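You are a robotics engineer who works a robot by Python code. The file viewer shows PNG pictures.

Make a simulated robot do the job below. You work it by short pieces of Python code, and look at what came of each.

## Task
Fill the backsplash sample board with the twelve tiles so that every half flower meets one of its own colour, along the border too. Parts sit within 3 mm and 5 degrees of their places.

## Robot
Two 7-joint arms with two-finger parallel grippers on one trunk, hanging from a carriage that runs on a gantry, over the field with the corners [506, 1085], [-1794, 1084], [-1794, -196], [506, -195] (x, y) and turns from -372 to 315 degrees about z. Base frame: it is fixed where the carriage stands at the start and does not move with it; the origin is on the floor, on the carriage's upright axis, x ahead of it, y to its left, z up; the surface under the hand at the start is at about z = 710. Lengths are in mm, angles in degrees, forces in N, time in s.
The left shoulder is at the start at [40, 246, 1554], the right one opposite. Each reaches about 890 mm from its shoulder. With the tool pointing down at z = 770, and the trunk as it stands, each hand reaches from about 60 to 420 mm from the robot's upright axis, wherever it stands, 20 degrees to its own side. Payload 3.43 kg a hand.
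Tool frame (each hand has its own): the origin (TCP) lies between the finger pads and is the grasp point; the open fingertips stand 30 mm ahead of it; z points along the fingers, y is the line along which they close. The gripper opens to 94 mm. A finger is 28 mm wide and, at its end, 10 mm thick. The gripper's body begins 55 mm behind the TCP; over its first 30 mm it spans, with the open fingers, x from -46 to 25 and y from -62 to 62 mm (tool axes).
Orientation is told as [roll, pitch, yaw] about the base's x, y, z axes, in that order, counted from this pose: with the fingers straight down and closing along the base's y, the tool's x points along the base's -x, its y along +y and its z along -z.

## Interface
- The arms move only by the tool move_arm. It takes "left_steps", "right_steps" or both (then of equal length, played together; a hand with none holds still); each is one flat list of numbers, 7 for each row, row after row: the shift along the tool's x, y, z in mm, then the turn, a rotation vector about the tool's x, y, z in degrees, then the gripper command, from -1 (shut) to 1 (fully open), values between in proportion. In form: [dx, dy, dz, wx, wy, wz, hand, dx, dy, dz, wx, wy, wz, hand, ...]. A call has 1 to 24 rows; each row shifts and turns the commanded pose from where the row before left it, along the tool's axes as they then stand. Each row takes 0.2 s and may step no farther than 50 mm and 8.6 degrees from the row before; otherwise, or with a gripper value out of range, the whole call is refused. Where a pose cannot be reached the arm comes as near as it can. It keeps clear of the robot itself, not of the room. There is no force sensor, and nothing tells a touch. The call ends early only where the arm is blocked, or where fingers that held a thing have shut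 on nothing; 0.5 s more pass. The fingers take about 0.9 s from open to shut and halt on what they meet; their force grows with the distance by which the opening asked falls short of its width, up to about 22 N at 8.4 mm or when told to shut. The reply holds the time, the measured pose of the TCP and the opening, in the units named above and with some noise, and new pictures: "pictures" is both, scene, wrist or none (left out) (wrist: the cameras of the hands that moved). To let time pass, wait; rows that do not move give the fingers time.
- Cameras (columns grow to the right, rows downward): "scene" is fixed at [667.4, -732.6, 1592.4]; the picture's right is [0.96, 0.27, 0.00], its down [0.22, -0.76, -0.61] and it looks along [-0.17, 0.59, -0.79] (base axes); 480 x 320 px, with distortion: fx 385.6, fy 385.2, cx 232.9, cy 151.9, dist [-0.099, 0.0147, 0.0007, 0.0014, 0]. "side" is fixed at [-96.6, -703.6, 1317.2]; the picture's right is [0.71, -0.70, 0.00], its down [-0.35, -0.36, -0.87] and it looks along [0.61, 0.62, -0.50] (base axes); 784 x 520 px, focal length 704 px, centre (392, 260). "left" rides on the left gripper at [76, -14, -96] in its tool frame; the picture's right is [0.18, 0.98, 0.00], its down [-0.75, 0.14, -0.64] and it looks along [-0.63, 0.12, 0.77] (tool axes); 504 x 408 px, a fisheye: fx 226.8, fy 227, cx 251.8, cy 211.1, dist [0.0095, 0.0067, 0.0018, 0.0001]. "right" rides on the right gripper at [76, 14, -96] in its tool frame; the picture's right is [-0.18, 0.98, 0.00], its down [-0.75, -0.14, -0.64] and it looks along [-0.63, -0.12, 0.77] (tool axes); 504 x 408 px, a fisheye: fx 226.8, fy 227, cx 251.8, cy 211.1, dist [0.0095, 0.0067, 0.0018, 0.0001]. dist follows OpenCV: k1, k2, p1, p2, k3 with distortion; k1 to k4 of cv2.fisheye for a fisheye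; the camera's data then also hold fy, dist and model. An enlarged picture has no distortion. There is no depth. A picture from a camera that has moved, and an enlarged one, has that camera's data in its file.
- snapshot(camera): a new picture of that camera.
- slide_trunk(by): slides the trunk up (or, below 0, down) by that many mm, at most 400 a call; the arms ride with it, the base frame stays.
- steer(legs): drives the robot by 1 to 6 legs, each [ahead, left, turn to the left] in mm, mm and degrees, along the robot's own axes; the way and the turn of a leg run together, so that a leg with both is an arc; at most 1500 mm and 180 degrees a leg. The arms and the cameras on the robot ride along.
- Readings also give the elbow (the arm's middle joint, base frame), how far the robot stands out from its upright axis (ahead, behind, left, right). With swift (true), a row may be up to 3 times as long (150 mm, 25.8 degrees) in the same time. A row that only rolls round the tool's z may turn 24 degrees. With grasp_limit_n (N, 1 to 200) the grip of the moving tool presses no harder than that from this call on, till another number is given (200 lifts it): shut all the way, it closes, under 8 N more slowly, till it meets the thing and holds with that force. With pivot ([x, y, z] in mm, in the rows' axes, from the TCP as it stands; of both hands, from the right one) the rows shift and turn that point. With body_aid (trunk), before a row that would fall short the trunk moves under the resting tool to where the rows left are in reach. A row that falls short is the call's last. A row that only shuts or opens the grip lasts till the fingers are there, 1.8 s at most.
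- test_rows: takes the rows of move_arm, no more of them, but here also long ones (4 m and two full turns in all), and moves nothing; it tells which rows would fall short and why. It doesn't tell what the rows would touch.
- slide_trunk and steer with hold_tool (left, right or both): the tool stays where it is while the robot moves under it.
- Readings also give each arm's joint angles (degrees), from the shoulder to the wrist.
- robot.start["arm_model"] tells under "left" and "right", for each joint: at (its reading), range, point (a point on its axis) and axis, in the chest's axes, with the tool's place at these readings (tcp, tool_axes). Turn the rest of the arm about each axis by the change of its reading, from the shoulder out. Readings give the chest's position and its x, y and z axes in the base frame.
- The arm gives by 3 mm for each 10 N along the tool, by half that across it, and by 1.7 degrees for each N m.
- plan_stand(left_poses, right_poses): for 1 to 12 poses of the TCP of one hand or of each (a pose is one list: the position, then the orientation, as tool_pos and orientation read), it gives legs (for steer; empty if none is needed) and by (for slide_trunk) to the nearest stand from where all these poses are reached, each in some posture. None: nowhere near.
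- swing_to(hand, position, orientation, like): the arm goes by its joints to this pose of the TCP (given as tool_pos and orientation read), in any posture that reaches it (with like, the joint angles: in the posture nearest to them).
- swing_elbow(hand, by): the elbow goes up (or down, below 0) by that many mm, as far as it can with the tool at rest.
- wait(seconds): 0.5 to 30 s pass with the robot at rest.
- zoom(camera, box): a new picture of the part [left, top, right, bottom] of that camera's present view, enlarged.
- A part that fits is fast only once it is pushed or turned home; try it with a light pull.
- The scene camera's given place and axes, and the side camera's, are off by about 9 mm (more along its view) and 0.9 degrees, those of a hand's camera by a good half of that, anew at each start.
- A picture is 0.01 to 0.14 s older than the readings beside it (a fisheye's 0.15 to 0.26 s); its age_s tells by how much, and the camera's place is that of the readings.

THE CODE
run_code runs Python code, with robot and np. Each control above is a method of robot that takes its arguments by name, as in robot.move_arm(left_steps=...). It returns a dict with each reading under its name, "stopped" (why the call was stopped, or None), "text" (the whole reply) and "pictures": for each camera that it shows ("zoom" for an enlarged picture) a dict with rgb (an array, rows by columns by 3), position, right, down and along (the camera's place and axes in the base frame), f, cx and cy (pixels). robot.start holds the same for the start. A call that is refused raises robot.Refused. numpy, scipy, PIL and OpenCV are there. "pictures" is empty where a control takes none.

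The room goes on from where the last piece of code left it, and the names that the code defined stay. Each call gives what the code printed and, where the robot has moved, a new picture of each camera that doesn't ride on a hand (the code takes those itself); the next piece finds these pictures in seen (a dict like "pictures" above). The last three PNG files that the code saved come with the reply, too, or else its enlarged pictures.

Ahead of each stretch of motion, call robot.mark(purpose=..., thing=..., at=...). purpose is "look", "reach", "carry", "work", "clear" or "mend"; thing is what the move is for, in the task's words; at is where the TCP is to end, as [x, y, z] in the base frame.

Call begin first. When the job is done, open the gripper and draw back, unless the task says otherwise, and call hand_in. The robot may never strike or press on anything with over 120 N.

Request:
begin()

```text
The code runs in /workdir/runs/start0.
t: 0.0
left_tool_pos: [391.6, -18.1, 1021.6]
left_orientation: [0.0, 0.0, 0.1]
left_finger_gap: 93.9
left_joint angles: [6.3, -4.8, -36.2, 85.4, -2.4, -93.3, 38.9]
left_elbow: [103.3, 200.5, 1224.8]
right_tool_pos: [339.2, -316.2, 1057.5]
right_orientation: [0.0, 0.1, 0.0]
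right_finger_gap: 94.0
right_joint angles: [-13.9, -3.9, 13.7, 114.2, -2.6, -99.8, -11.7]
right_elbow: [-12.7, -231.3, 1218.7]
trunk travel left (down, up): [-707.0, 74.0]
robot x, y, heading: [-0.3, 0.6, -0.1]
stands out: [446.0, 94.0, 310.0, 378.0]
chest position: [0.1, 0.1, 1554.2]
chest axes: [[1.0, 0.0, 0.0], [0.0, 1.0, 0.0], [0.0, 0.0, 1.0]]
at 0 s; pictures: scene, side
```

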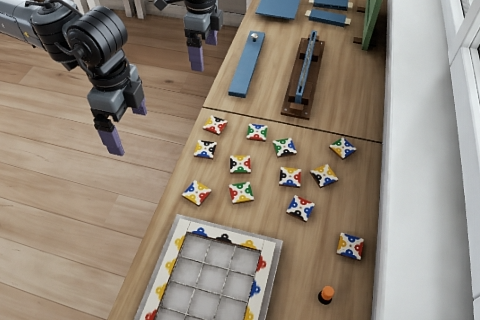

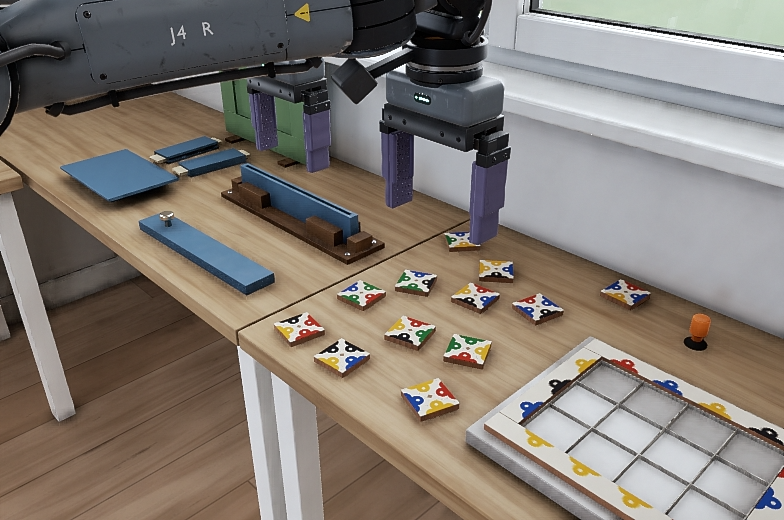

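```python
from PIL import Image
import cv2, json
print(robot.start.keys())
print(robot.start["arm_model"])
for k,p in robot.start["pictures"].items():
    print(k,{a:b for a,b in p.items() if a!='rgb'})
def save(p,name,s=1):
    im=Image.fromarray(p['rgb'] if isinstance(p,dict) else p)
    if s!=1: im=im.resize((int(im.width*s),int(im.height*s)),Image.LANCZOS)
    im.save(name)
r=robot.snapshot(camera='right'); pr=r['pictures']['right']; print({a:b for a,b in pr.items() if a!='rgb'})
save(pr,'r.png',2)
r=robot.snapshot(camera='left'); pl=r['pictures']['left']
save(pl,'l.png',2)
z=robot.zoom(camera='side',box=[450,290,784,520]); pz=z['pictures']['zoom']; print({a:b for a,b in pz.items() if a!='rgb'},pz['rgb'].shape)
save(pz,'z.png')
```

```text
dict_keys(['stopped', 'text', 't', 'left_tool_pos', 'left_orientation', 'left_finger_gap', 'left_joint angles', 'left_elbow', 'right_tool_pos', 'right_orientation', 'right_finger_gap', 'right_joint angles', 'right_elbow', 'trunk travel left (down, up)', 'robot x, y, heading', 'stands out', 'chest position', 'chest axes', 'pictures', 'arm_model'])
{'left': {'at': [6.33, -4.83, -36.19, 85.35, -2.41, -93.32, 38.87], 'range': [[-66.0, 170.0], [-23.0, 147.0], [-147.0, 147.0], [2.0, 144.0], [-84.0, 84.0], [-115.0, 115.0], [-172.0, 172.0]], 'point': [[40.0, 173.2, 0.0], [40.0, 246.2, 0.0], [51.2, 237.6, -100.6], [102.1, 199.2, -331.2], [330.8, 30.2, -346.1], [391.6, -18.8, -341.6], [391.6, -18.8, -396.6]], 'axis': [[0.0, -1.0, 0.0], [0.9939, 0.0, 0.1103], [-0.1099, 0.0842, 0.9904], [-0.5943, -0.8042, 0.0025], [-0.0449, 0.0363, 0.9983], [-0.6275, -0.7786, 0.0], [0.0001, -0.0001, 1.0]], 'slides': [False, False, False, False, False, False, False], 'tcp': [391.5, -18.7, -531.6], 'tool_axes': [[-1.0, -0.0001, 0.0001], [-0.0001, 1.0, 0.0001],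 [-0.0001, 0.0001, -1.0]]}, 'right': {'at': [-13.93, -3.93, 13.69, 114.2, -2.59, -99.75, -11.66], 'range': [[-66.0, 170.0], [-23.0, 147.0], [-147.0, 147.0], [2.0, 144.0], [-84.0, 84.0], [-115.0, 115.0], [-172.0, 172.0]], 'point': [[40.0, -173.2, 0.0], [40.0, -246.2, 0.0], [15.6, -239.2, -98.4], [-12.0, -230.3, -335.8], [263.5, -300.3, -318.8], [338.9, -315.9, -305.5], [338.9, -315.9, -360.5]], 'axis': [[0.0, -1.0, 0.0], [-0.9706, 0.0, 0.2408], [-0.2402, 0.0685, -0.9683], [-0.2457, -0.9693, -0.0076], [0.1659, -0.0343, -0.9856], [-0.2022, -0.9793, 0.0], [0.0, 0.0, -1.0]], 'slides': [False, False, False, False, False, False, False], 'tcp': [338.9, -315.9, -495.5], 'tool_axes': [[-1.0, 0.0001, 0.0], [0.0001, 1.0, 0.0], [0.0, 0.0, -1.0]]}}
scene {'position': array([ 667.4, -732.6, 1592.4]), 'right': array([0.962 , 0.2732, 0.    ]), 'down': array([ 0.2157, -0.7595, -0.6137]), 'along': array([-0.1676,  0.5903, -0.7896]), 'f': 385.6, 'cx': 232.9, 'cy': 151.9, 'fy': 385.2, 'dist': array([-0.099 ,  0.0147,  0.0007,  0.0014,  0.    ]), 'model': 'radial', 'age_s': 0.054}
right {'position': array([ 261. , -302. , 1154.2]), 'right': array([ 1.823e-01,  9.833e-01, -1.000e-04]), 'down': array([ 0.7535, -0.1396,  0.6425]), 'along': array([ 0.6317, -0.1171, -0.7663]), 'f': 226.8, 'cx': 251.8, 'cy': 211.1, 'fy': 227.0, 'dist': array([0.0095, 0.0067, 0.0018, 0.0001]), 'model': 'fisheye', 'age_s': 0.25}
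left {'position': array([ 313.6,  -34.4, 1116.8]), 'right': array([-0.1834,  0.983 , -0.0017]), 'down': array([0.7538, 0.1418, 0.6416]), 'along': array([ 0.631 ,  0.1164, -0.767 ]), 'f': 226.8, 'cx': 251.8, 'cy': 211.1, 'fy': 227.0, 'dist': array([0.0095, 0.0067, 0.0018, 0.0001]), 'model': 'fisheye', 'age_s': 0.19}
side {'position': array([ -96.6, -703.6, 1317.2]), 'right': array([ 0.7121, -0.702 ,  0.    ]), 'down': array([-0.352 , -0.357 , -0.8652]), 'along': array([ 0.6074,  0.6162, -0.5014]), 'f': 703.6, 'cx': 392.0, 'cy': 260.0, 'age_s': 0.074}
{'position': array([ 261. , -302. , 1154.2]), 'right': array([ 1.823e-01,  9.833e-01, -1.000e-04]), 'down': array([ 0.7535, -0.1396,  0.6425]), 'along': array([ 0.6317, -0.1171, -0.7663]), 'f': 226.8, 'cx': 251.8, 'cy': 211.1, 'fy': 227.0, 'dist': array([0.0095, 0.0067, 0.0018, 0.0001]), 'model': 'fisheye', 'age_s': 0.25}
{'position': array([ -96.6, -703.6, 1317.2]), 'right': array([ 0.7121, -0.702 ,  0.    ]), 'down': array([-0.352 , -0.357 , -0.8652]), 'along': array([ 0.6074,  0.6162, -0.5014]), 'f': 1590.6, 'cx': -102.3, 'cy': -67.8, 'age_s': 0.074} (520, 784, 3)
at 0 s; pictures: r.png, l.png, z.png
```

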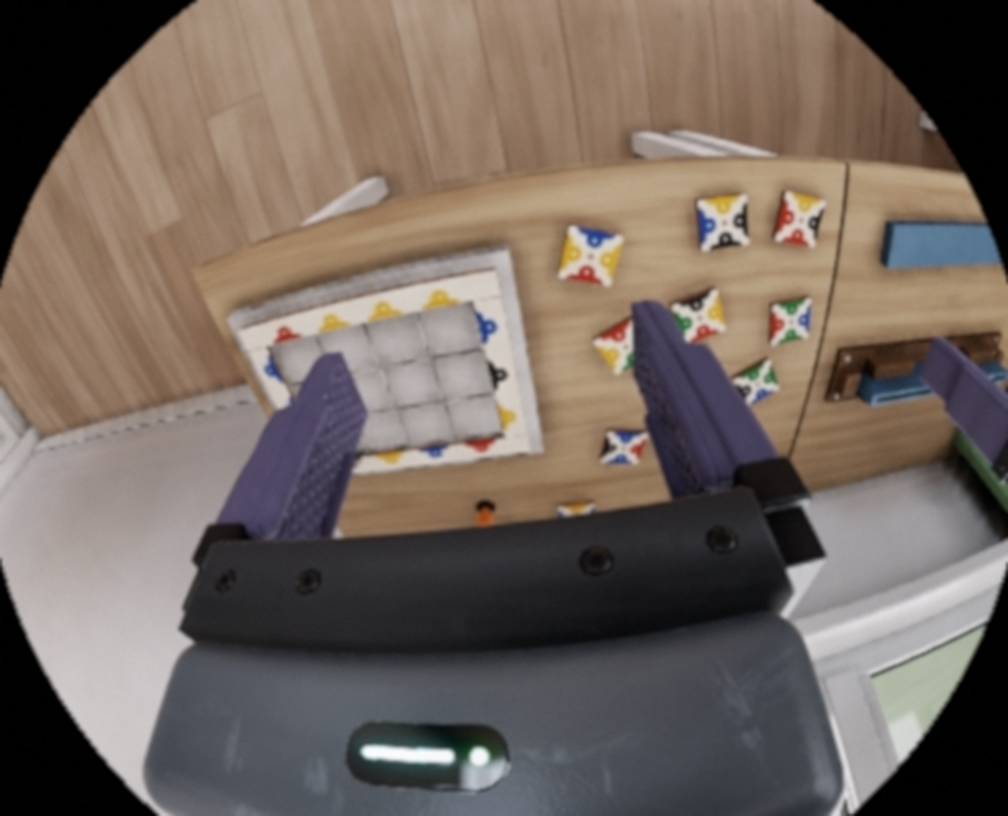

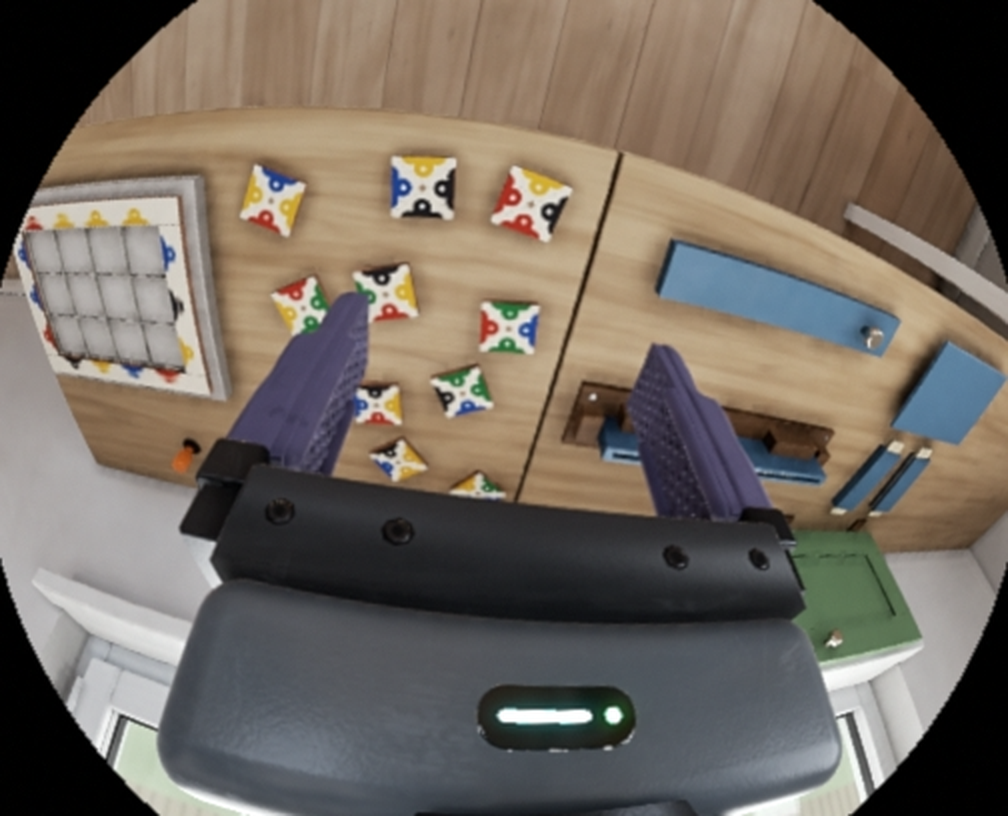

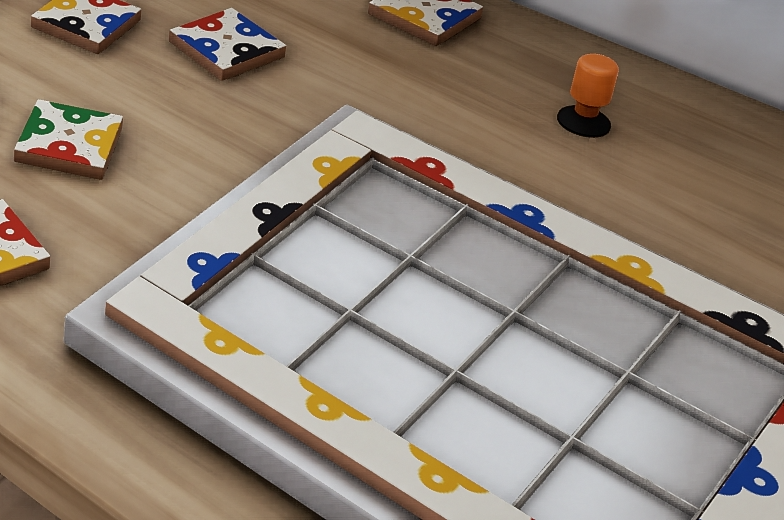

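```python
def zoom(cam,box):
    return robot.zoom(camera=cam,box=list(map(int,box)))['pictures']['zoom']
Z={}
Z['sc_t']=zoom('scene',[170,100,380,240]); save(Z['sc_t'],'a.png',2)
Z['sd_t']=zoom('side',[260,220,580,432]); save(Z['sd_t'],'b.png',1.5)
Z['sc_b']=zoom('scene',[120,200,300,320]); save(Z['sc_b'],'c.png',2)
for k,p in Z.items(): print(k,{a:b for a,b in p.items() if a!='rgb'},p['rgb'].shape)
```

```text
sc_t {'position': array([ 667.4, -732.6, 1592.4]), 'right': array([0.962 , 0.2732, 0.    ]), 'down': array([ 0.2157, -0.7595, -0.6137]), 'along': array([-0.1676,  0.5903, -0.7896]), 'f': 865.5, 'cx': 143.1, 'cy': 118.5, 'age_s': 0.054} (320, 480, 3)
sd_t {'position': array([ -96.6, -703.6, 1317.2]), 'right': array([ 0.7121, -0.702 ,  0.    ]), 'down': array([-0.352 , -0.357 , -0.8652]), 'along': array([ 0.6074,  0.6162, -0.5014]), 'f': 1723.7, 'cx': 323.4, 'cy': 98.3, 'age_s': 0.074} (520, 784, 3)
sc_b {'position': array([ 667.4, -732.6, 1592.4]), 'right': array([0.962 , 0.2732, 0.    ]), 'down': array([ 0.2157, -0.7595, -0.6137]), 'along': array([-0.1676,  0.5903, -0.7896]), 'f': 989.0, 'cx': 301.3, 'cy': -123.8, 'age_s': 0.054} (320, 480, 3)
at 0 s; pictures: a.png, b.png, c.png
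```

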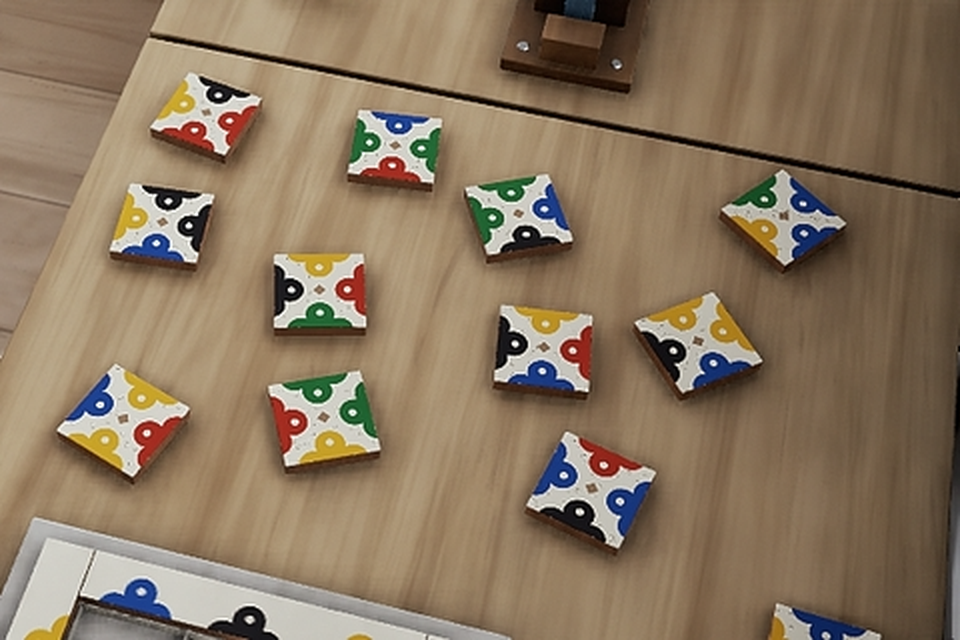

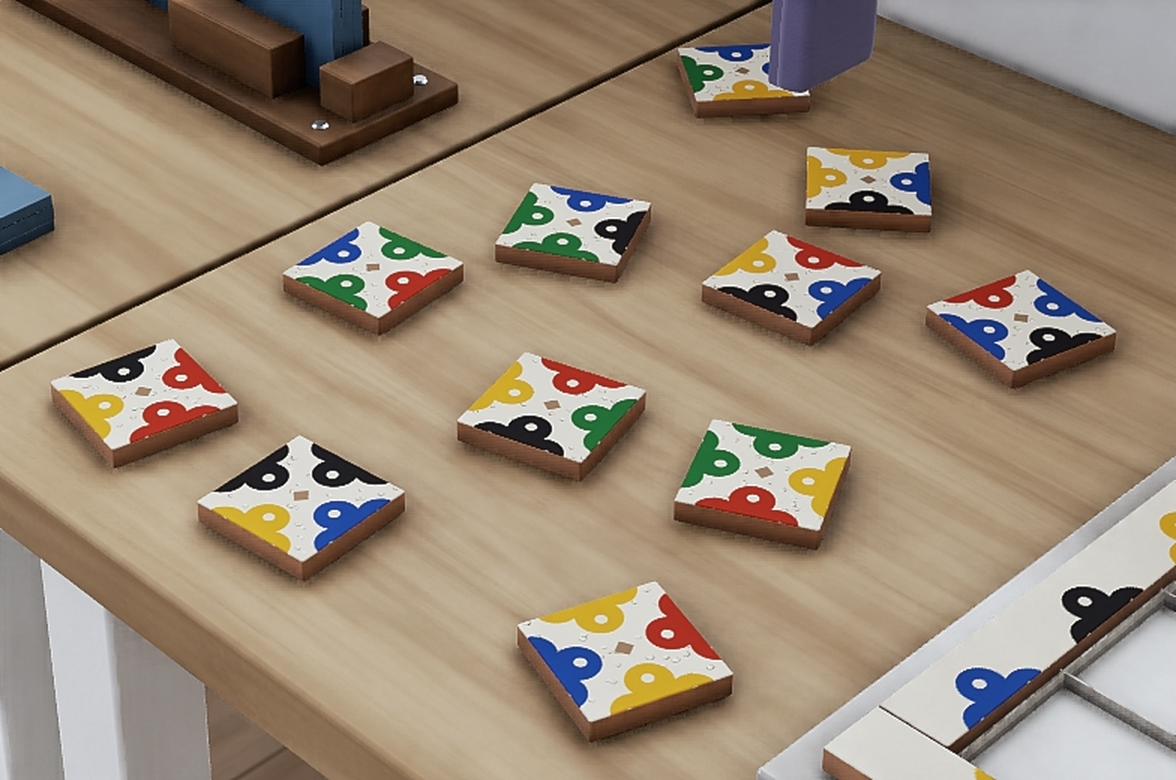

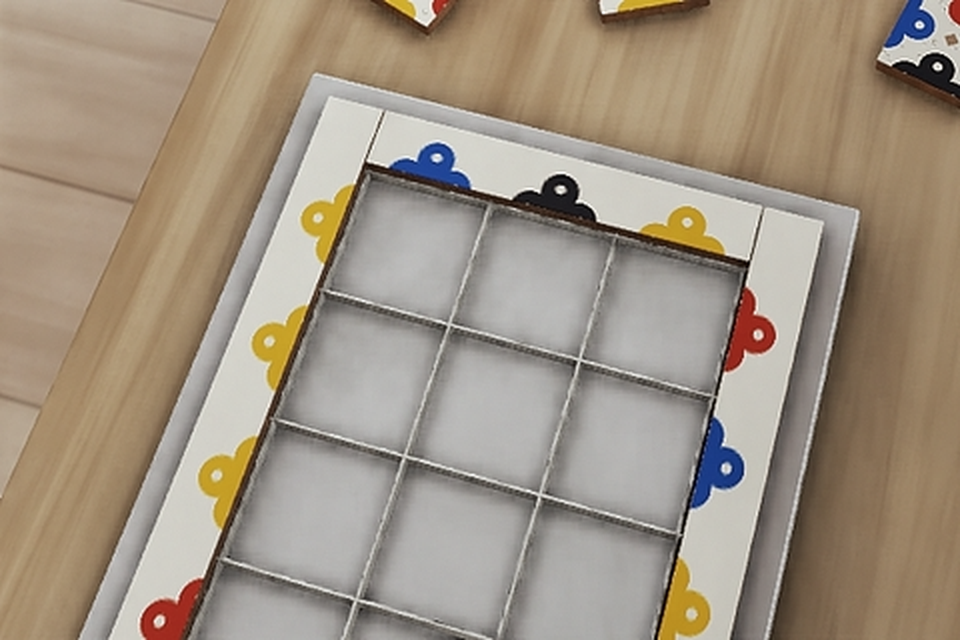

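```python
Z['r_b']=zoom('right',[100,110,290,264]); save(Z['r_b'],'a.png',2)
Z['l_b']=zoom('left',[0,80,150,210]); save(Z['l_b'],'b.png',2)
Z['sd_c']=zoom('side',[590,265,740,365]); save(Z['sd_c'],'c.png',1.3)
for k in ['r_b','l_b']: p=Z[k];print(k,{a:b for a,b in p.items() if a!='rgb'},p['rgb'].shape)
```

```text
r_b {'position': array([ 261. , -302. , 1154.2]), 'right': array([ 1.823e-01,  9.833e-01, -1.000e-04]), 'down': array([ 0.7535, -0.1396,  0.6425]), 'along': array([ 0.6317, -0.1171, -0.7663]), 'f': 487.5, 'cx': 415.0, 'cy': 321.9, 'age_s': 0.25} (504, 504, 3)
l_b {'position': array([ 313.6,  -34.4, 1116.8]), 'right': array([-0.1834,  0.983 , -0.0017]), 'down': array([0.7538, 0.1418, 0.6416]), 'along': array([ 0.631 ,  0.1164, -0.767 ]), 'f': 235.6, 'cx': 505.0, 'cy': 505.0, 'age_s': 0.19} (504, 504, 3)
at 0 s; pictures: a.png, b.png, c.png
```

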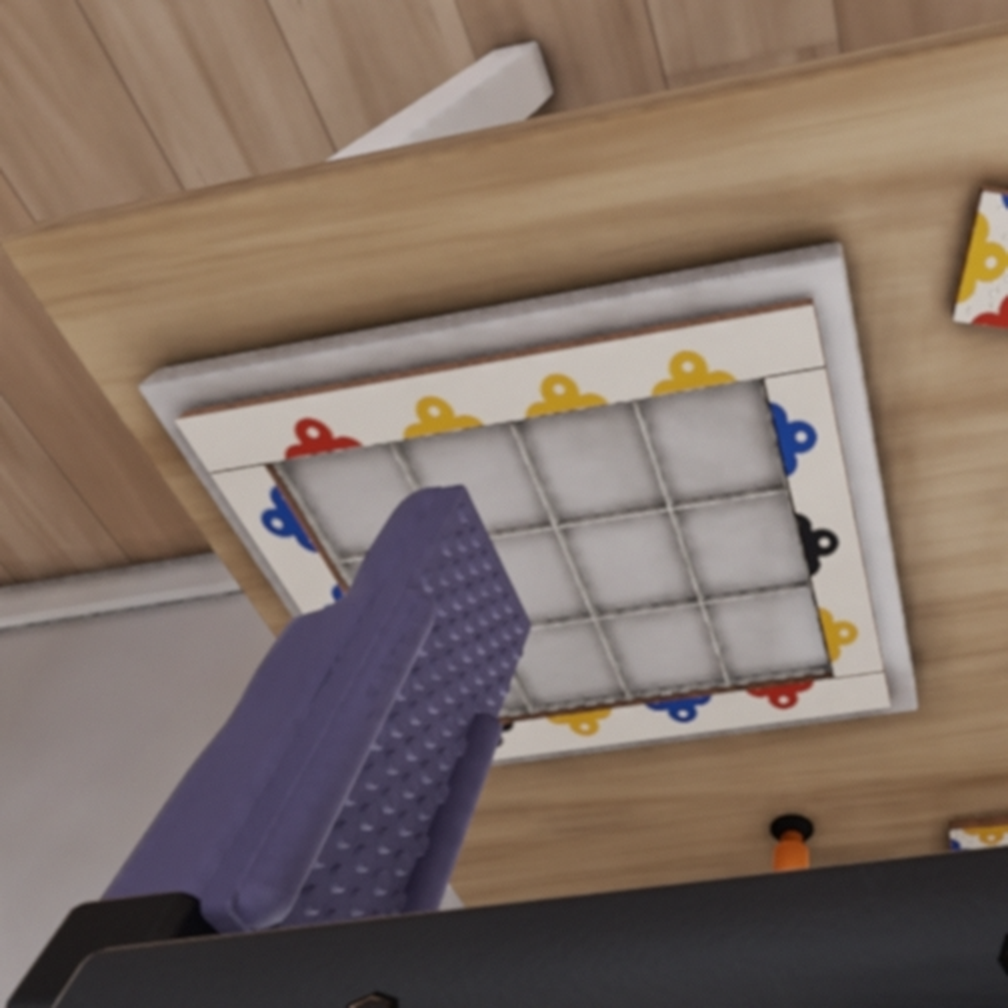

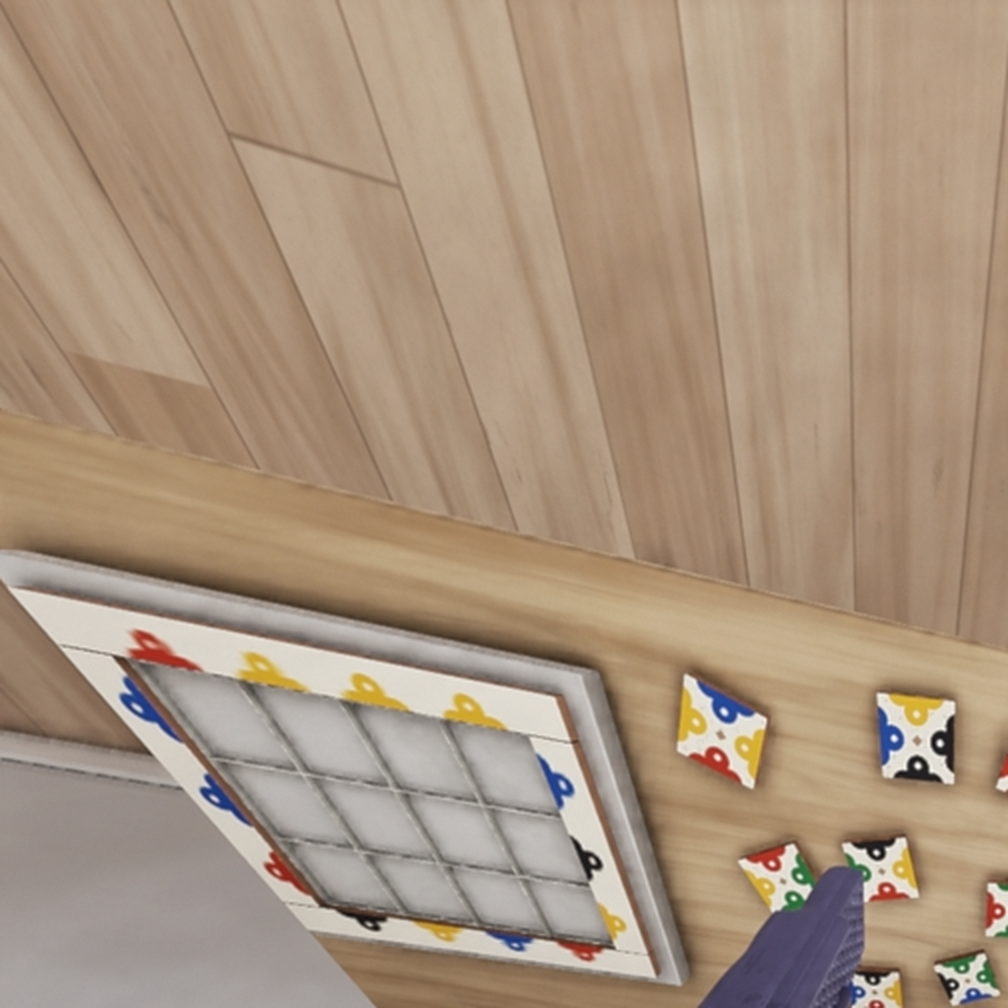

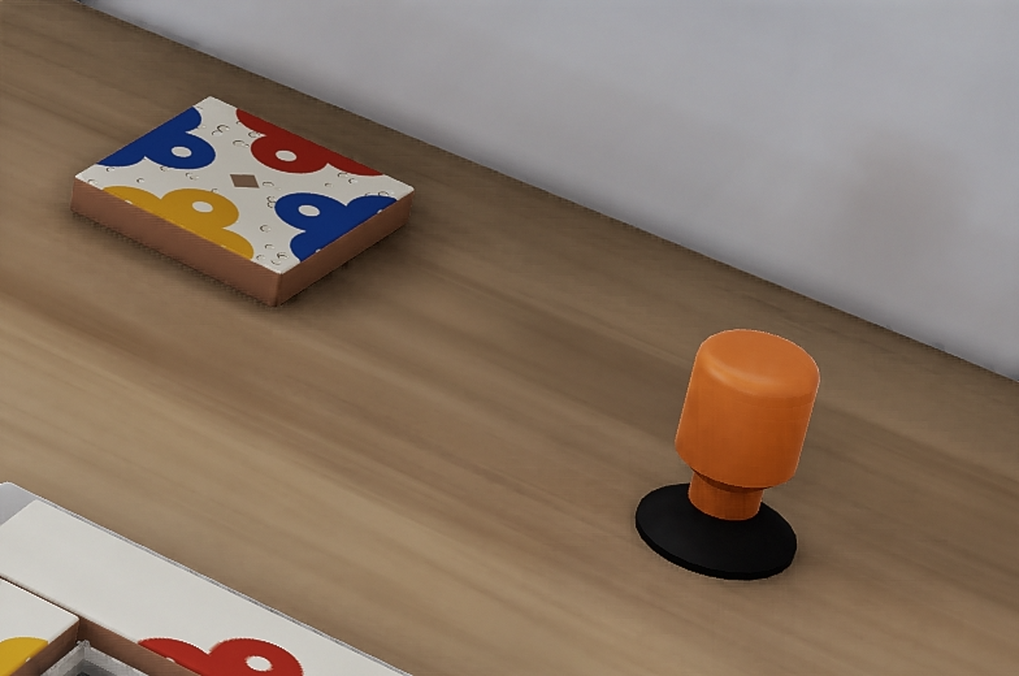

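```python
tiles=['KRRY','BGRG','GBKG','BBYG','KKBY','YRGK','YRBK','YYBK','YRYB','GGYR','RBKB','BRBY']
top='BKY';bot='BBR';lef='YYYR';rig='RBYK'
sols=[]
def rec(i,g,used):
    if i==12: sols.append(list(g)); return
    r,c=divmod(i,3)
    for t in range(12):
        if t in used: continue
        for k in range(4):
            s=tiles[t][k:]+tiles[t][:k]  # k ccw quarter turns
            n=top[c] if r==0 else g[i-3][2][2]
            w=lef[r] if c==0 else g[i-1][2][1]
            if s[0]!=n or s[3]!=w: continue
            if c==2 and s[1]!=rig[r]: continue
            if r==3 and s[2]!=bot[c]: continue
            rec(i+1,g+[(t,k,s)],used|{t})
rec(0,[],set())
for s in sols: print(s)

def Rof(p): return np.array([p['right'],p['down'],p['along']])
def proj(p,X):
    X=np.asarray(X,float); sh=X.shape[:-1]; X=X.reshape(-1,3)
    c=(X-p['position'])@Rof(p).T
    f=p['f']; fy=p.get('fy',f); m=p.get('model')
    if m=='fisheye':
        r=np.hypot(c[:,0],c[:,1]); th=np.arctan2(r,c[:,2]); k=p['dist']
        td=th*(1+k[0]*th**2+k[1]*th**4+k[2]*th**6+k[3]*th**8)
        x=c[:,0]/np.maximum(r,1e-9)*td; y=c[:,1]/np.maximum(r,1e-9)*td
    else:
        x=c[:,0]/c[:,2]; y=c[:,1]/c[:,2]
        if m=='radial':
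            k1,k2,p1,p2,k3=p['dist']; r2=x*x+y*y; a=1+k1*r2+k2*r2**2+k3*r2**3
            x,y=x*a+2*p1*x*y+p2*(r2+2*x*x), y*a+p1*(r2+2*y*y)+2*p2*x*y
    return np.stack([f*x+p['cx'],fy*y+p['cy']],-1).reshape(sh+(2,))
def ray(p,uv):
    uv=np.asarray(uv,float).reshape(-1,2); f=p['f']; fy=p.get('fy',f); m=p.get('model')
    K=np.array([[f,0,p['cx']],[0,fy,p['cy']],[0,0,1]])
    if m=='fisheye': n=cv2.fisheye.undistortPoints(uv[None],K,np.array(p['dist']))[0]
    elif m=='radial': n=cv2.undistortPoints(uv[:,None],K,np.array(p['dist']))[:,0]
    else: n=(uv-[p['cx'],p['cy']])/[f,fy]
    d=np.c_[n,np.ones(len(n))]@Rof(p); return d/np.linalg.norm(d,axis=1,keepdims=True)
def onz(p,uv,z):
    d=ray(p,uv); return p['position']+d*((z-p['position'][2])/d[:,2])[:,None]
def ortho(p,x0,x1,y0,y1,z,s=2):
    xs=np.arange(x0,x1,1/s); ys=np.arange(y1,y0,-1/s)
    X,Y=np.meshgrid(xs,ys); P=np.stack([X,Y,np.full_like(X,z)],-1)
    uv=proj(p,P).astype(np.float32)
    return cv2.remap(p['rgb'],uv[...,0],uv[...,1],cv2.INTER_CUBIC)
def tri(obs):
    A=np.zeros((3,3));b=np.zeros(3)
    for p,uv in obs:
        d=ray(p,uv)[0]; M=np.eye(3)-np.outer(d,d); A+=M; b+=M@p['position']
    X=np.linalg.solve(A,b)
    return X,[np.linalg.norm(np.cross(X-p['position'],ray(p,uv)[0])) for p,uv in obs]
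sc=np.array([(207,113),(395,146),(518,213),(784,216),(162,221),(319,289),(543,347),(698,341),(124,419),(324,417),(592,488)])/2
sd=np.array([(143,391),(373,267),(574,223),(741,71),(301,495),(553,405),(792,277),(869,180),(623,648),(765,472),(1021,318)])/1.5
for i in range(11):
    X,e=tri([(Z['sc_t'],sc[i]),(Z['sd_t'],sd[i])]); print(i,X.round(1),np.round(e,1),onz(Z['sc_t'],sc[i],720).round(1),onz(Z['sd_t'],sd[i],720).round(1))
S=robot.start['pictures']
save(np.hstack([ortho(p,200,850,-650,100,720,.8) for p in [S['scene'],S['side']]]),'a.png')
save(np.hstack([ortho(p,200,850,-650,100,720,.8) for p in [pl,pr]]),'b.png')
```

```text
[(8, 3, 'BYRY'), (4, 0, 'KKBY'), (5, 0, 'YRGK'), (9, 3, 'RGGY'), (1, 0, 'BGRG'), (2, 0, 'GBKG'), (3, 3, 'GBBY'), (11, 1, 'RBYB'), (7, 3, 'KYYB'), (10, 1, 'BKBR'), (6, 0, 'YRBK'), (0, 3, 'YKRR')]
0 [402.3   4.5 714. ] [6. 6.] [[401.7   7.1 720. ]] [[395.2 -11.6 720. ]]
1 [531.9   9.9 713.1] [7. 7.] [[530.9  13.2 720. ]] [[521.4  -8.5 720. ]]
2 [622.  -24.1 712.1] [7.8 7.8] [[620.7 -20.7 720. ]] [[608.2 -44.1 720. ]]
3 [788.3  20.8 710. ] [8.9 8.9] [[786.1  23.7 720. ]] [[767.3  -4.2 720. ]]
4 [402.3 -92.6 714.5] [5.7 5.7] [[401.9 -89.7 720. ]] [[ 395.9 -105.9  720. ]]
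5 [ 513.6 -117.1  713.2] [6.3 6.3] [[ 513.1 -114.3  720. ]] [[ 504.1 -132.2  720. ]]
6 [ 656.7 -121.8  711.7] [7. 7.] [[ 655.6 -119.2  720. ]] [[ 642.6 -139.   720. ]]
7 [747.4 -92.  710.8] [7.9 7.9] [[745.7 -89.1 720. ]] [[ 729.6 -112.   720. ]]
8 [ 426.4 -237.8  712.6] [4.1 4.1] [[ 427.3 -237.4  720. ]] [[ 418.8 -248.6  720. ]]
9 [ 540.6 -205.5  712.3] [5.5 5.5] [[ 540.5 -203.8  720. ]] [[ 530.3 -218.6  720. ]]
10 [ 701.9 -209.6  710.4] [6.5 6.5] [[ 700.8 -207.9  720. ]] [[ 685.9 -225.4  720. ]]
at 0 s; pictures: a.png, b.png
```

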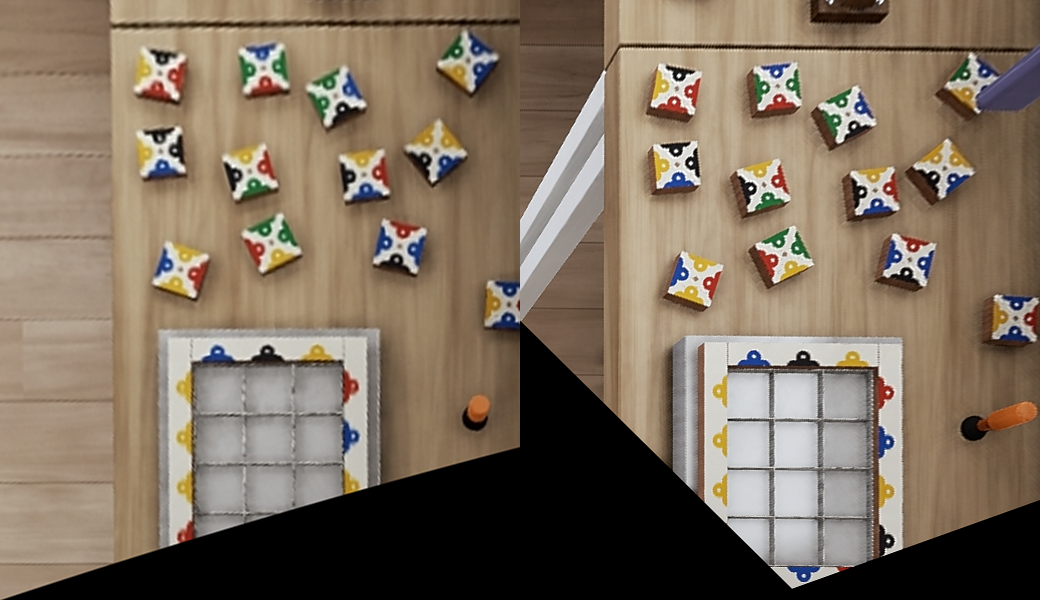

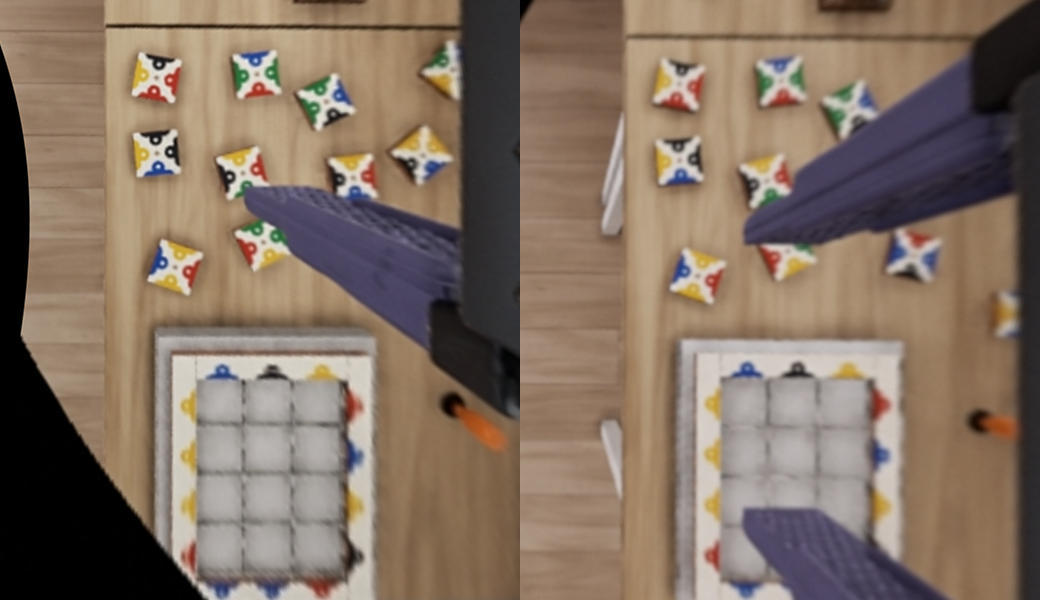

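```python
SOL=sols[0]
Z['sd_1']=zoom('side',[555,330,685,417]); save(Z['sd_1'],'a.png',1.6)
Z['sd_2']=zoom('side',[460,380,590,467]); save(Z['sd_2'],'b.png',1.6)
Z['sd_3']=zoom('side',[370,355,500,442]); save(Z['sd_3'],'c.png',1.6)
```

```text
at 0 s; pictures: a.png, b.png, c.png
```

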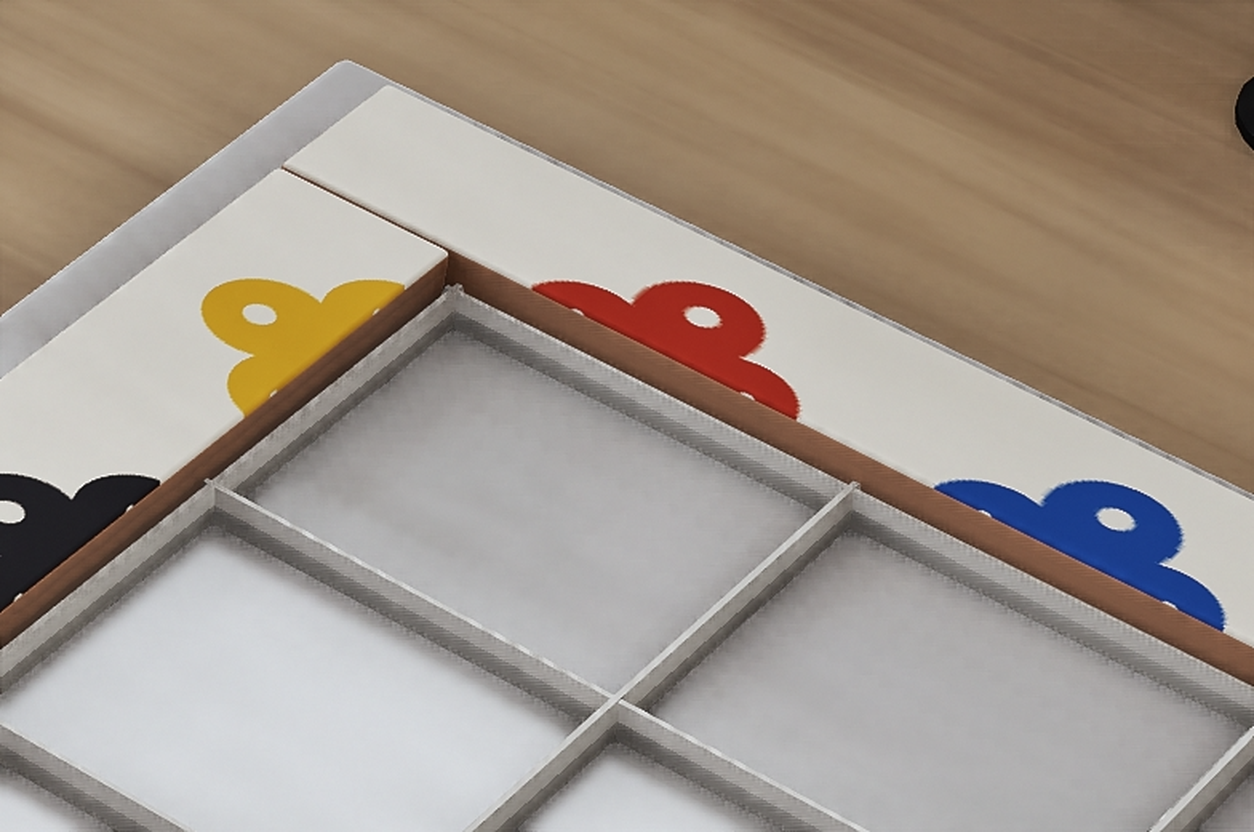

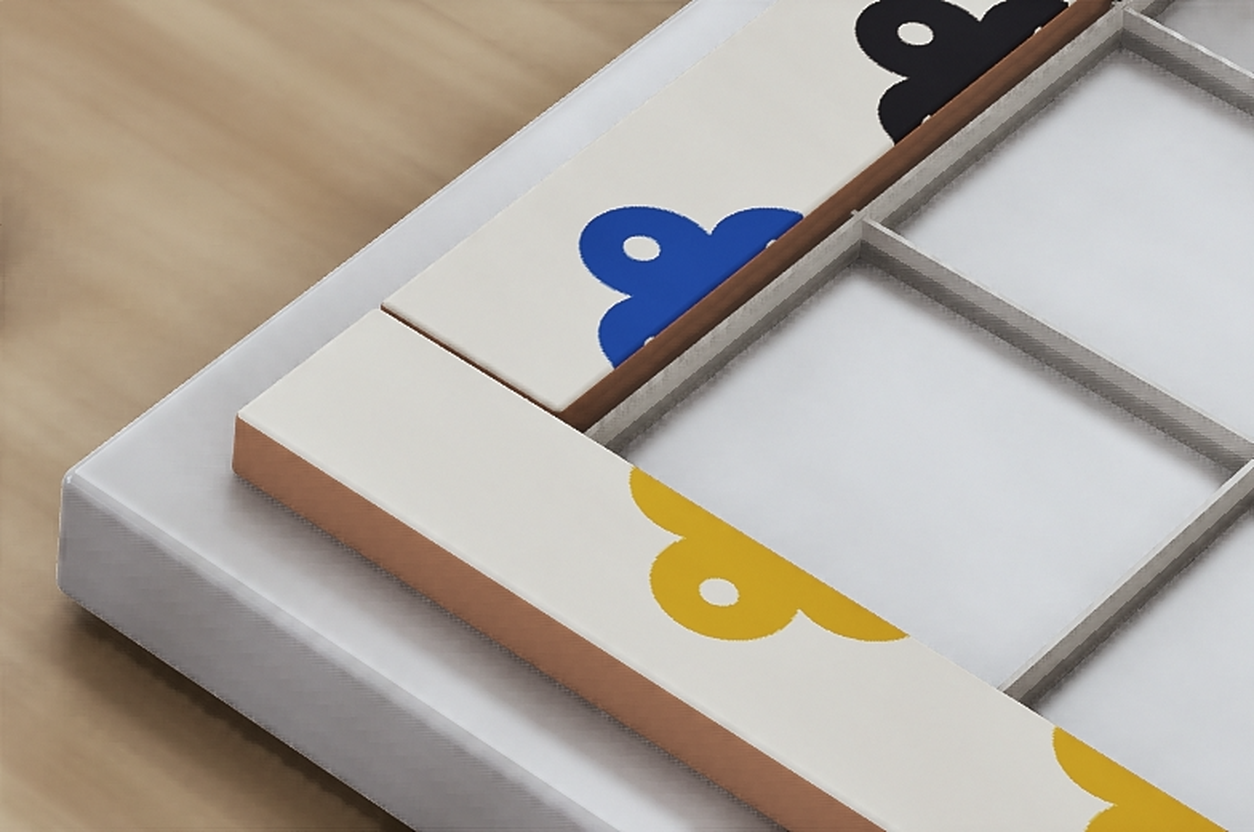

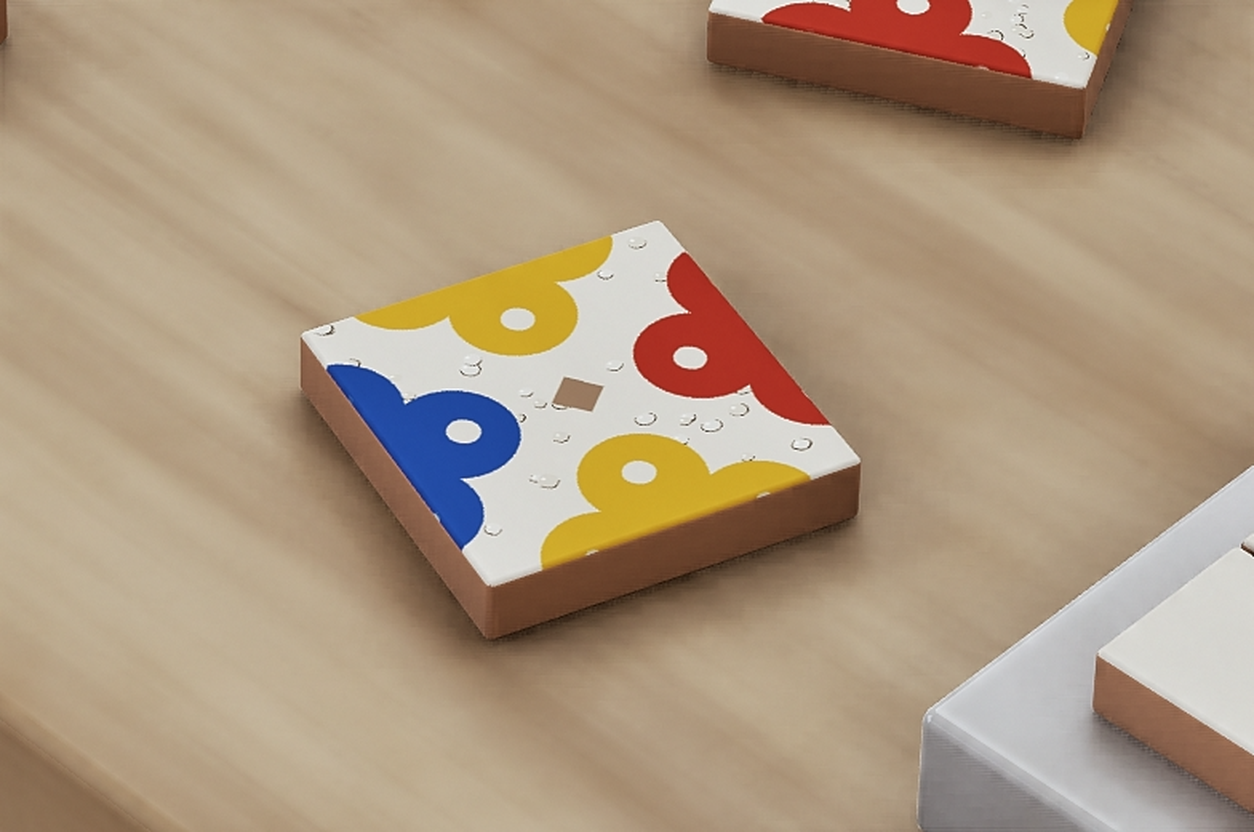

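```python
from scipy import ndimage as ndi
from scipy.optimize import least_squares
from scipy.spatial.transform import Rotation as Rot
def find_dots(p,z=722,amin=6,amax=32):
    """white dots inside coloured flowers -> pixel centroids"""
    im=p['rgb'].astype(np.float32); m=im.min(2)
    out=[]
    for thr in (150,130,110,90,170,70):
        lab,n=ndi.label(m>thr)
        sl=ndi.find_objects(lab)
        for i,s in enumerate(sl):
            h=s[0].stop-s[0].start; w=s[1].stop-s[1].start
            if h>90 or w>90 or h*w<2: continue
            msk=lab[s]==i+1; a=msk.sum()
            if a<0.5*h*w: continue
            cy,cx=ndi.center_of_mass(msk); cy+=s[0].start; cx+=s[1].start
            if any(np.hypot(cx-o[0],cy-o[1])<3+.3*max(h,w) for o in out): continue
            d=ray(p,[[cx,cy]])[0]
            if d[2]>-0.2: continue
            P=onz(p,[[cx,cy],[cx+1,cy],[cx,cy+1]],z); J=np.array([P[1,:2]-P[0,:2],P[2,:2]-P[0,:2]]).T
            A=a*abs(np.linalg.det(J))
            if A<amin or A>amax: continue
            Ji=np.linalg.inv(J)
            g=np.arange(-5,5.01,.125); GX,GY=np.meshgrid(g,g); RR=np.hypot(GX,GY)
            ok=True
            for it in range(2):
                U=(cx+Ji[0,0]*GX+Ji[0,1]*GY).astype(np.float32); V=(cy+Ji[1,0]*GX+Ji[1,1]*GY).astype(np.float32)
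                ring=(RR>3.9)&(RR<5)
                if U[ring].min()<0 or V[ring].min()<0 or U[ring].max()>m.shape[1]-1 or V[ring].max()>m.shape[0]-1: ok=False;break
                pc=cv2.remap(im,U,V,cv2.INTER_LINEAR); q=pc.min(2)
                hi=q[RR<1].mean(); lo=np.median(q[ring])
                if q[ring].max()>lo+0.45*(hi-lo) or lo>0.62*hi: ok=False;break
                wg=np.clip((q-lo)/(hi-lo)*2-0.5,0,1)*(RR<4.2)
                dx=(wg*GX).sum()/wg.sum(); dy=(wg*GY).sum()/wg.sum()
                cx+=Ji[0,0]*dx+Ji[0,1]*dy; cy+=Ji[1,0]*dx+Ji[1,1]*dy
            if not ok: continue
            C=np.cov(np.stack([GX.ravel(),GY.ravel()]),aweights=wg.ravel()); ev=np.linalg.eigvalsh(C)
            if ev[1]/ev[0]>2.2: continue
            r_,g_,b_=np.median(pc[ring],0)
            if max(r_,g_,b_)-min(r_,g_,b_)<25: col='K' if max(r_,g_,b_)<90 else '?'
            elif b_>r_ and b_>g_: col='B' if g_>r_ else '?'
            elif g_>r_: col='G'
            elif g_>0.6*r_: col='Y'
            else: col='R'
            if col=='?': continue
            out.append((cx,cy,col,float(np.sqrt(abs(np.linalg.det(J))))))
    return out
ZS={'scene':[],'side':[],'left':[],'right':[]}
for x in (170,240,300):
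    for y in (105,150,195): ZS['scene'].append(zoom('scene',[x,y,x+90,y+60]))
for x in (125,200):
    for y in (210,260): ZS['scene'].append(zoom('scene',[x,y,x+90,y+60]))
ZS['scene'].append(zoom('scene',[300,220,390,280]))
for b in [(260,270),(380,220),(370,320),(490,250),(500,340),(604,340),(500,400),(604,400)]:
    ZS['side'].append(zoom('side',[b[0],b[1],b[0]+180,b[1]+120]))
for b in [(105,65),(190,65),(120,120),(175,140),(10,90),(40,100)]:
    ZS['left'].append(zoom('left',[b[0],b[1],b[0]+105,b[1]+105]))
for b in [(120,130),(175,135),(265,100),(325,85),(270,170),(320,130)]:
    ZS['right'].append(zoom('right',[b[0],b[1],b[0]+105,b[1]+105]))
DD={k:[find_dots(p) for p in v] for k,v in ZS.items()}
can=np.full((800,1200,3),200,np.uint8)
cols={'K':(0,0,0),'B':(0,0,255),'G':(0,160,0),'Y':(255,220,0),'R':(255,0,0)}
for j,k in enumerate(ZS):
    print(k,[len(d) for d in DD[k]])
    for p,ds in zip(ZS[k],DD[k]):
        for d in ds:
            X=onz(p,[d[:2]],722)[0]
            cv2.circle(can,(int((X[0]-350)*.55+j*300),int((100-X[1])*.55)),2,cols[d[2]],-1)
save(can[:450],'a.png')
```

```text
scene [12, 13, 6, 8, 12, 6, 4, 6, 6, 3, 3, 3, 3, 4]
side [20, 23, 13, 13, 6, 4, 4, 4]
left [12, 14, 12, 20, 24, 13]
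right [7, 8, 14, 20, 8, 13]
at 0 s; pictures: a.png
```

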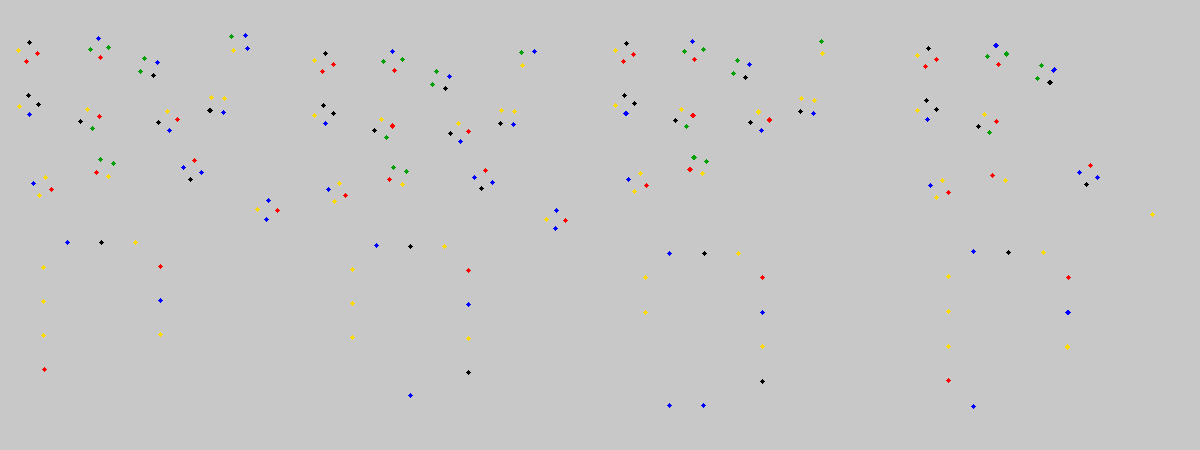

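```python
def corr(p,c):
    q=dict(p); R=Rof(p); u,_,vt=np.linalg.svd(R); R=u@vt
    q['position']=p['position']+c[:3]@R
    R2=Rot.from_rotvec(np.radians(c[3:])).as_matrix().T@R
    q['right'],q['down'],q['along']=R2
    return q
def r2(a): a=np.radians(a); return np.array([[np.cos(a),-np.sin(a)],[np.sin(a),np.cos(a)]])
DIRS=np.array([[0,1],[1,0],[0,-1],[-1,0]],float)
def tile_dots(t,z,rd): return np.c_[t[:2]+DIRS*rd@r2(t[2]).T,np.full(4,z)]
def board_dots(b,z,pit,off):
    L=[((c-1)*pit,2*pit+off) for c in range(3)]+[((c-1)*pit,-2*pit-off) for c in range(3)]+[(-1.5*pit-off,(1.5-r)*pit) for r in range(4)]+[(1.5*pit+off,(1.5-r)*pit) for r in range(4)]
    return np.c_[b[:2]+np.array(L)@r2(b[2]).T,np.full(14,z)]
COL=list(''.join(tiles)+top+bot+lef+rig)
# initial from scene
pts=[(onz(p,[d[:2]],720)[0],d[2]) for p,ds in zip(ZS['scene'],DD['scene']) for d in ds]
cen=list(onz(Z['sc_t'],sc,720)[:,:2])+[np.array([837,-281.])]
T0=[]
for i,c in enumerate(cen):
    near=[(X,k) for X,k in pts if np.linalg.norm(X[:2]-c)<26]
    best=min(range(-60,61),key=lambda a:sum(min(np.linalg.norm(D-X) for D,kk in zip(tile_dots(np.r_[c,a],720,17),tiles[i]) if kk==k) for X,k in near))
    T0.append(np.r_[c,best])
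T0=np.array(T0); print(T0.round(1))
CAMS=['scene','side','left','right']
M=dict(T=T0,zt=np.array([720.]),rd=np.array([17.]),B=np.array([537,-480,0.]),zb=np.array([740.]),pit=np.array([60.]),off=np.array([13.]),**{k:np.zeros(6) for k in CAMS})
def alldots(M): return np.vstack([tile_dots(t,M['zt'][0],M['rd'][0]) for t in M['T']]+[board_dots(M['B'],M['zb'][0],M['pit'][0],M['off'][0])])
def match(M,cam,p,ds,tol,shift=(0,0),valid=None):
    A=alldots(M); q=corr(p,M[cam]); o=[]
    for d in ds:
        best=None
        dr=ray(q,[d[:2]])[0]
        for j in range(len(A)):
            if COL[j]!=d[2] or (valid is not None and not valid[j]): continue
            X=q['position']+dr*(A[j,2]-q['position'][2])/dr[2]
            e=np.linalg.norm(X[:2]+shift-A[j,:2])
            if best is None or e<best[0]: best=(e,j)
        if best and best[0]<tol: o.append((best[1],d[0],d[1],d[3]))
    return np.array(o)
OBS=[]
for cam,sh in zip(CAMS,[(0,0),(10,14),(8,2),(6,10)]):
    for p,ds in zip(ZS[cam],DD[cam]):
        o=match(M,cam,p,ds,16,sh)
        if len(o): OBS.append(dict(cam=cam,p={a:b for a,b in p.items() if a!='rgb'},o=o,g=None))
def BA(M,OBS,verbose=True):
    keys=list(M); sh=[M[k].shape for k in keys]; ix=np.cumsum([0]+[M[k].size for k in keys])
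    un=lambda x:{k:x[ix[i]:ix[i+1]].reshape(sh[i]) for i,k in enumerate(keys)}
    def res(x,split=False):
        m=un(x); A=alldots(m); r=[]
        for ob in OBS:
            c=m[ob['cam']]+(m[ob['g']] if ob['g'] else 0)
            o=ob['o']; r.append(((proj(corr(ob['p'],c),A[o[:,0].astype(int)])-o[:,1:3])*o[:,3:4]).ravel()/0.12)
        if split: return r
        for k in CAMS:
            s=1 if k in('scene','side') else .55
            r.append(m[k]/(s*np.array([5,5,8,.52,.52,.52])))
        for k in keys:
            if k.startswith('g'): r.append(m[k]/np.array([.4,.4,.4,.08,.08,.08]))
        r.append((m['zt']-720)/5)
        return np.concatenate(r)
    s=least_squares(res,np.concatenate([M[k].ravel() for k in keys]),loss='soft_l1',f_scale=2.5,x_scale='jac')
    m=un(s.x); sd=un(np.sqrt(np.diag(np.linalg.pinv(s.jac.T@s.jac))))
    if verbose:
        rr=res(s.x,True)
        for k in CAMS: print(k,'rms mm',(0.12*np.sqrt(np.mean(np.concatenate([r for r,ob in zip(rr,OBS) if ob['cam']==k])**2))).round(3))
        for k in keys:
            if k!='T': print(k,m[k].round(2),sd[k].round(2))
        print(m['T'].round(1),sd['T'][0].round(2))
    return m
np.set_printoptions(suppress=True,linewidth=160)
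M=BA(M,OBS)
```

```text
[[ 401.7    7.1  -10. ]
 [ 530.9   13.2    6. ]
 [ 620.7  -20.7   27. ]
 [ 786.1   23.7  -38. ]
 [ 401.9  -89.7    5. ]
 [ 513.1 -114.3   16. ]
 [ 655.6 -119.2    7. ]
 [ 745.7  -89.1   39. ]
 [ 427.3 -237.4  -19. ]
 [ 540.5 -203.8   26. ]
 [ 700.8 -207.9  -13. ]
 [ 837.  -281.    -3. ]]
scene rms mm 0.032
side rms mm 2.326
left rms mm 0.146
right rms mm 0.08
zt [715.64] [3.15]
rd [17.31] [0.11]
B [ 532.82 -484.93   -0.16] [2.51 2.51 0.16]
zb [738.79] [3.04]
pit [60.37] [0.37]
off [12.88] [0.08]
scene [-0.87 -0.22  7.7  -0.24 -0.15  0.57] [2.75 2.28 5.04 0.02 0.1  0.13]
side [-0.46  4.49 -5.4   0.53 -0.33  0.04] [2.42 2.03 4.66 0.01 0.14 0.08]
left [-1.83  3.29 -4.26 -0.13  0.11  0.11] [2.2  1.95 2.52 0.01 0.1  0.12]
right [ 1.73 -0.71 -0.09  0.26  0.31  0.05] [1.93 1.82 2.45 0.02 0.1  0.12]
[[ 398.6    4.8  -10.5]
 [ 527.9    9.4    6.4]
 [ 617.3  -26.    26.9]
 [ 781.3   16.1  -38.1]
 [ 398.9  -92.2    5.1]
 [ 509.6 -117.6   15.8]
 [ 651.6 -123.6    7. ]
 [ 740.8  -94.8   38.7]
 [ 422.3 -238.3  -18.8]
 [ 535.7 -206.3   26.3]
 [ 695.3 -212.1  -13.8]
 [ 830.3 -285.8   -3.6]] [2.43 2.38 0.19]
at 0 s; pictures: none, as the robot has not moved
```

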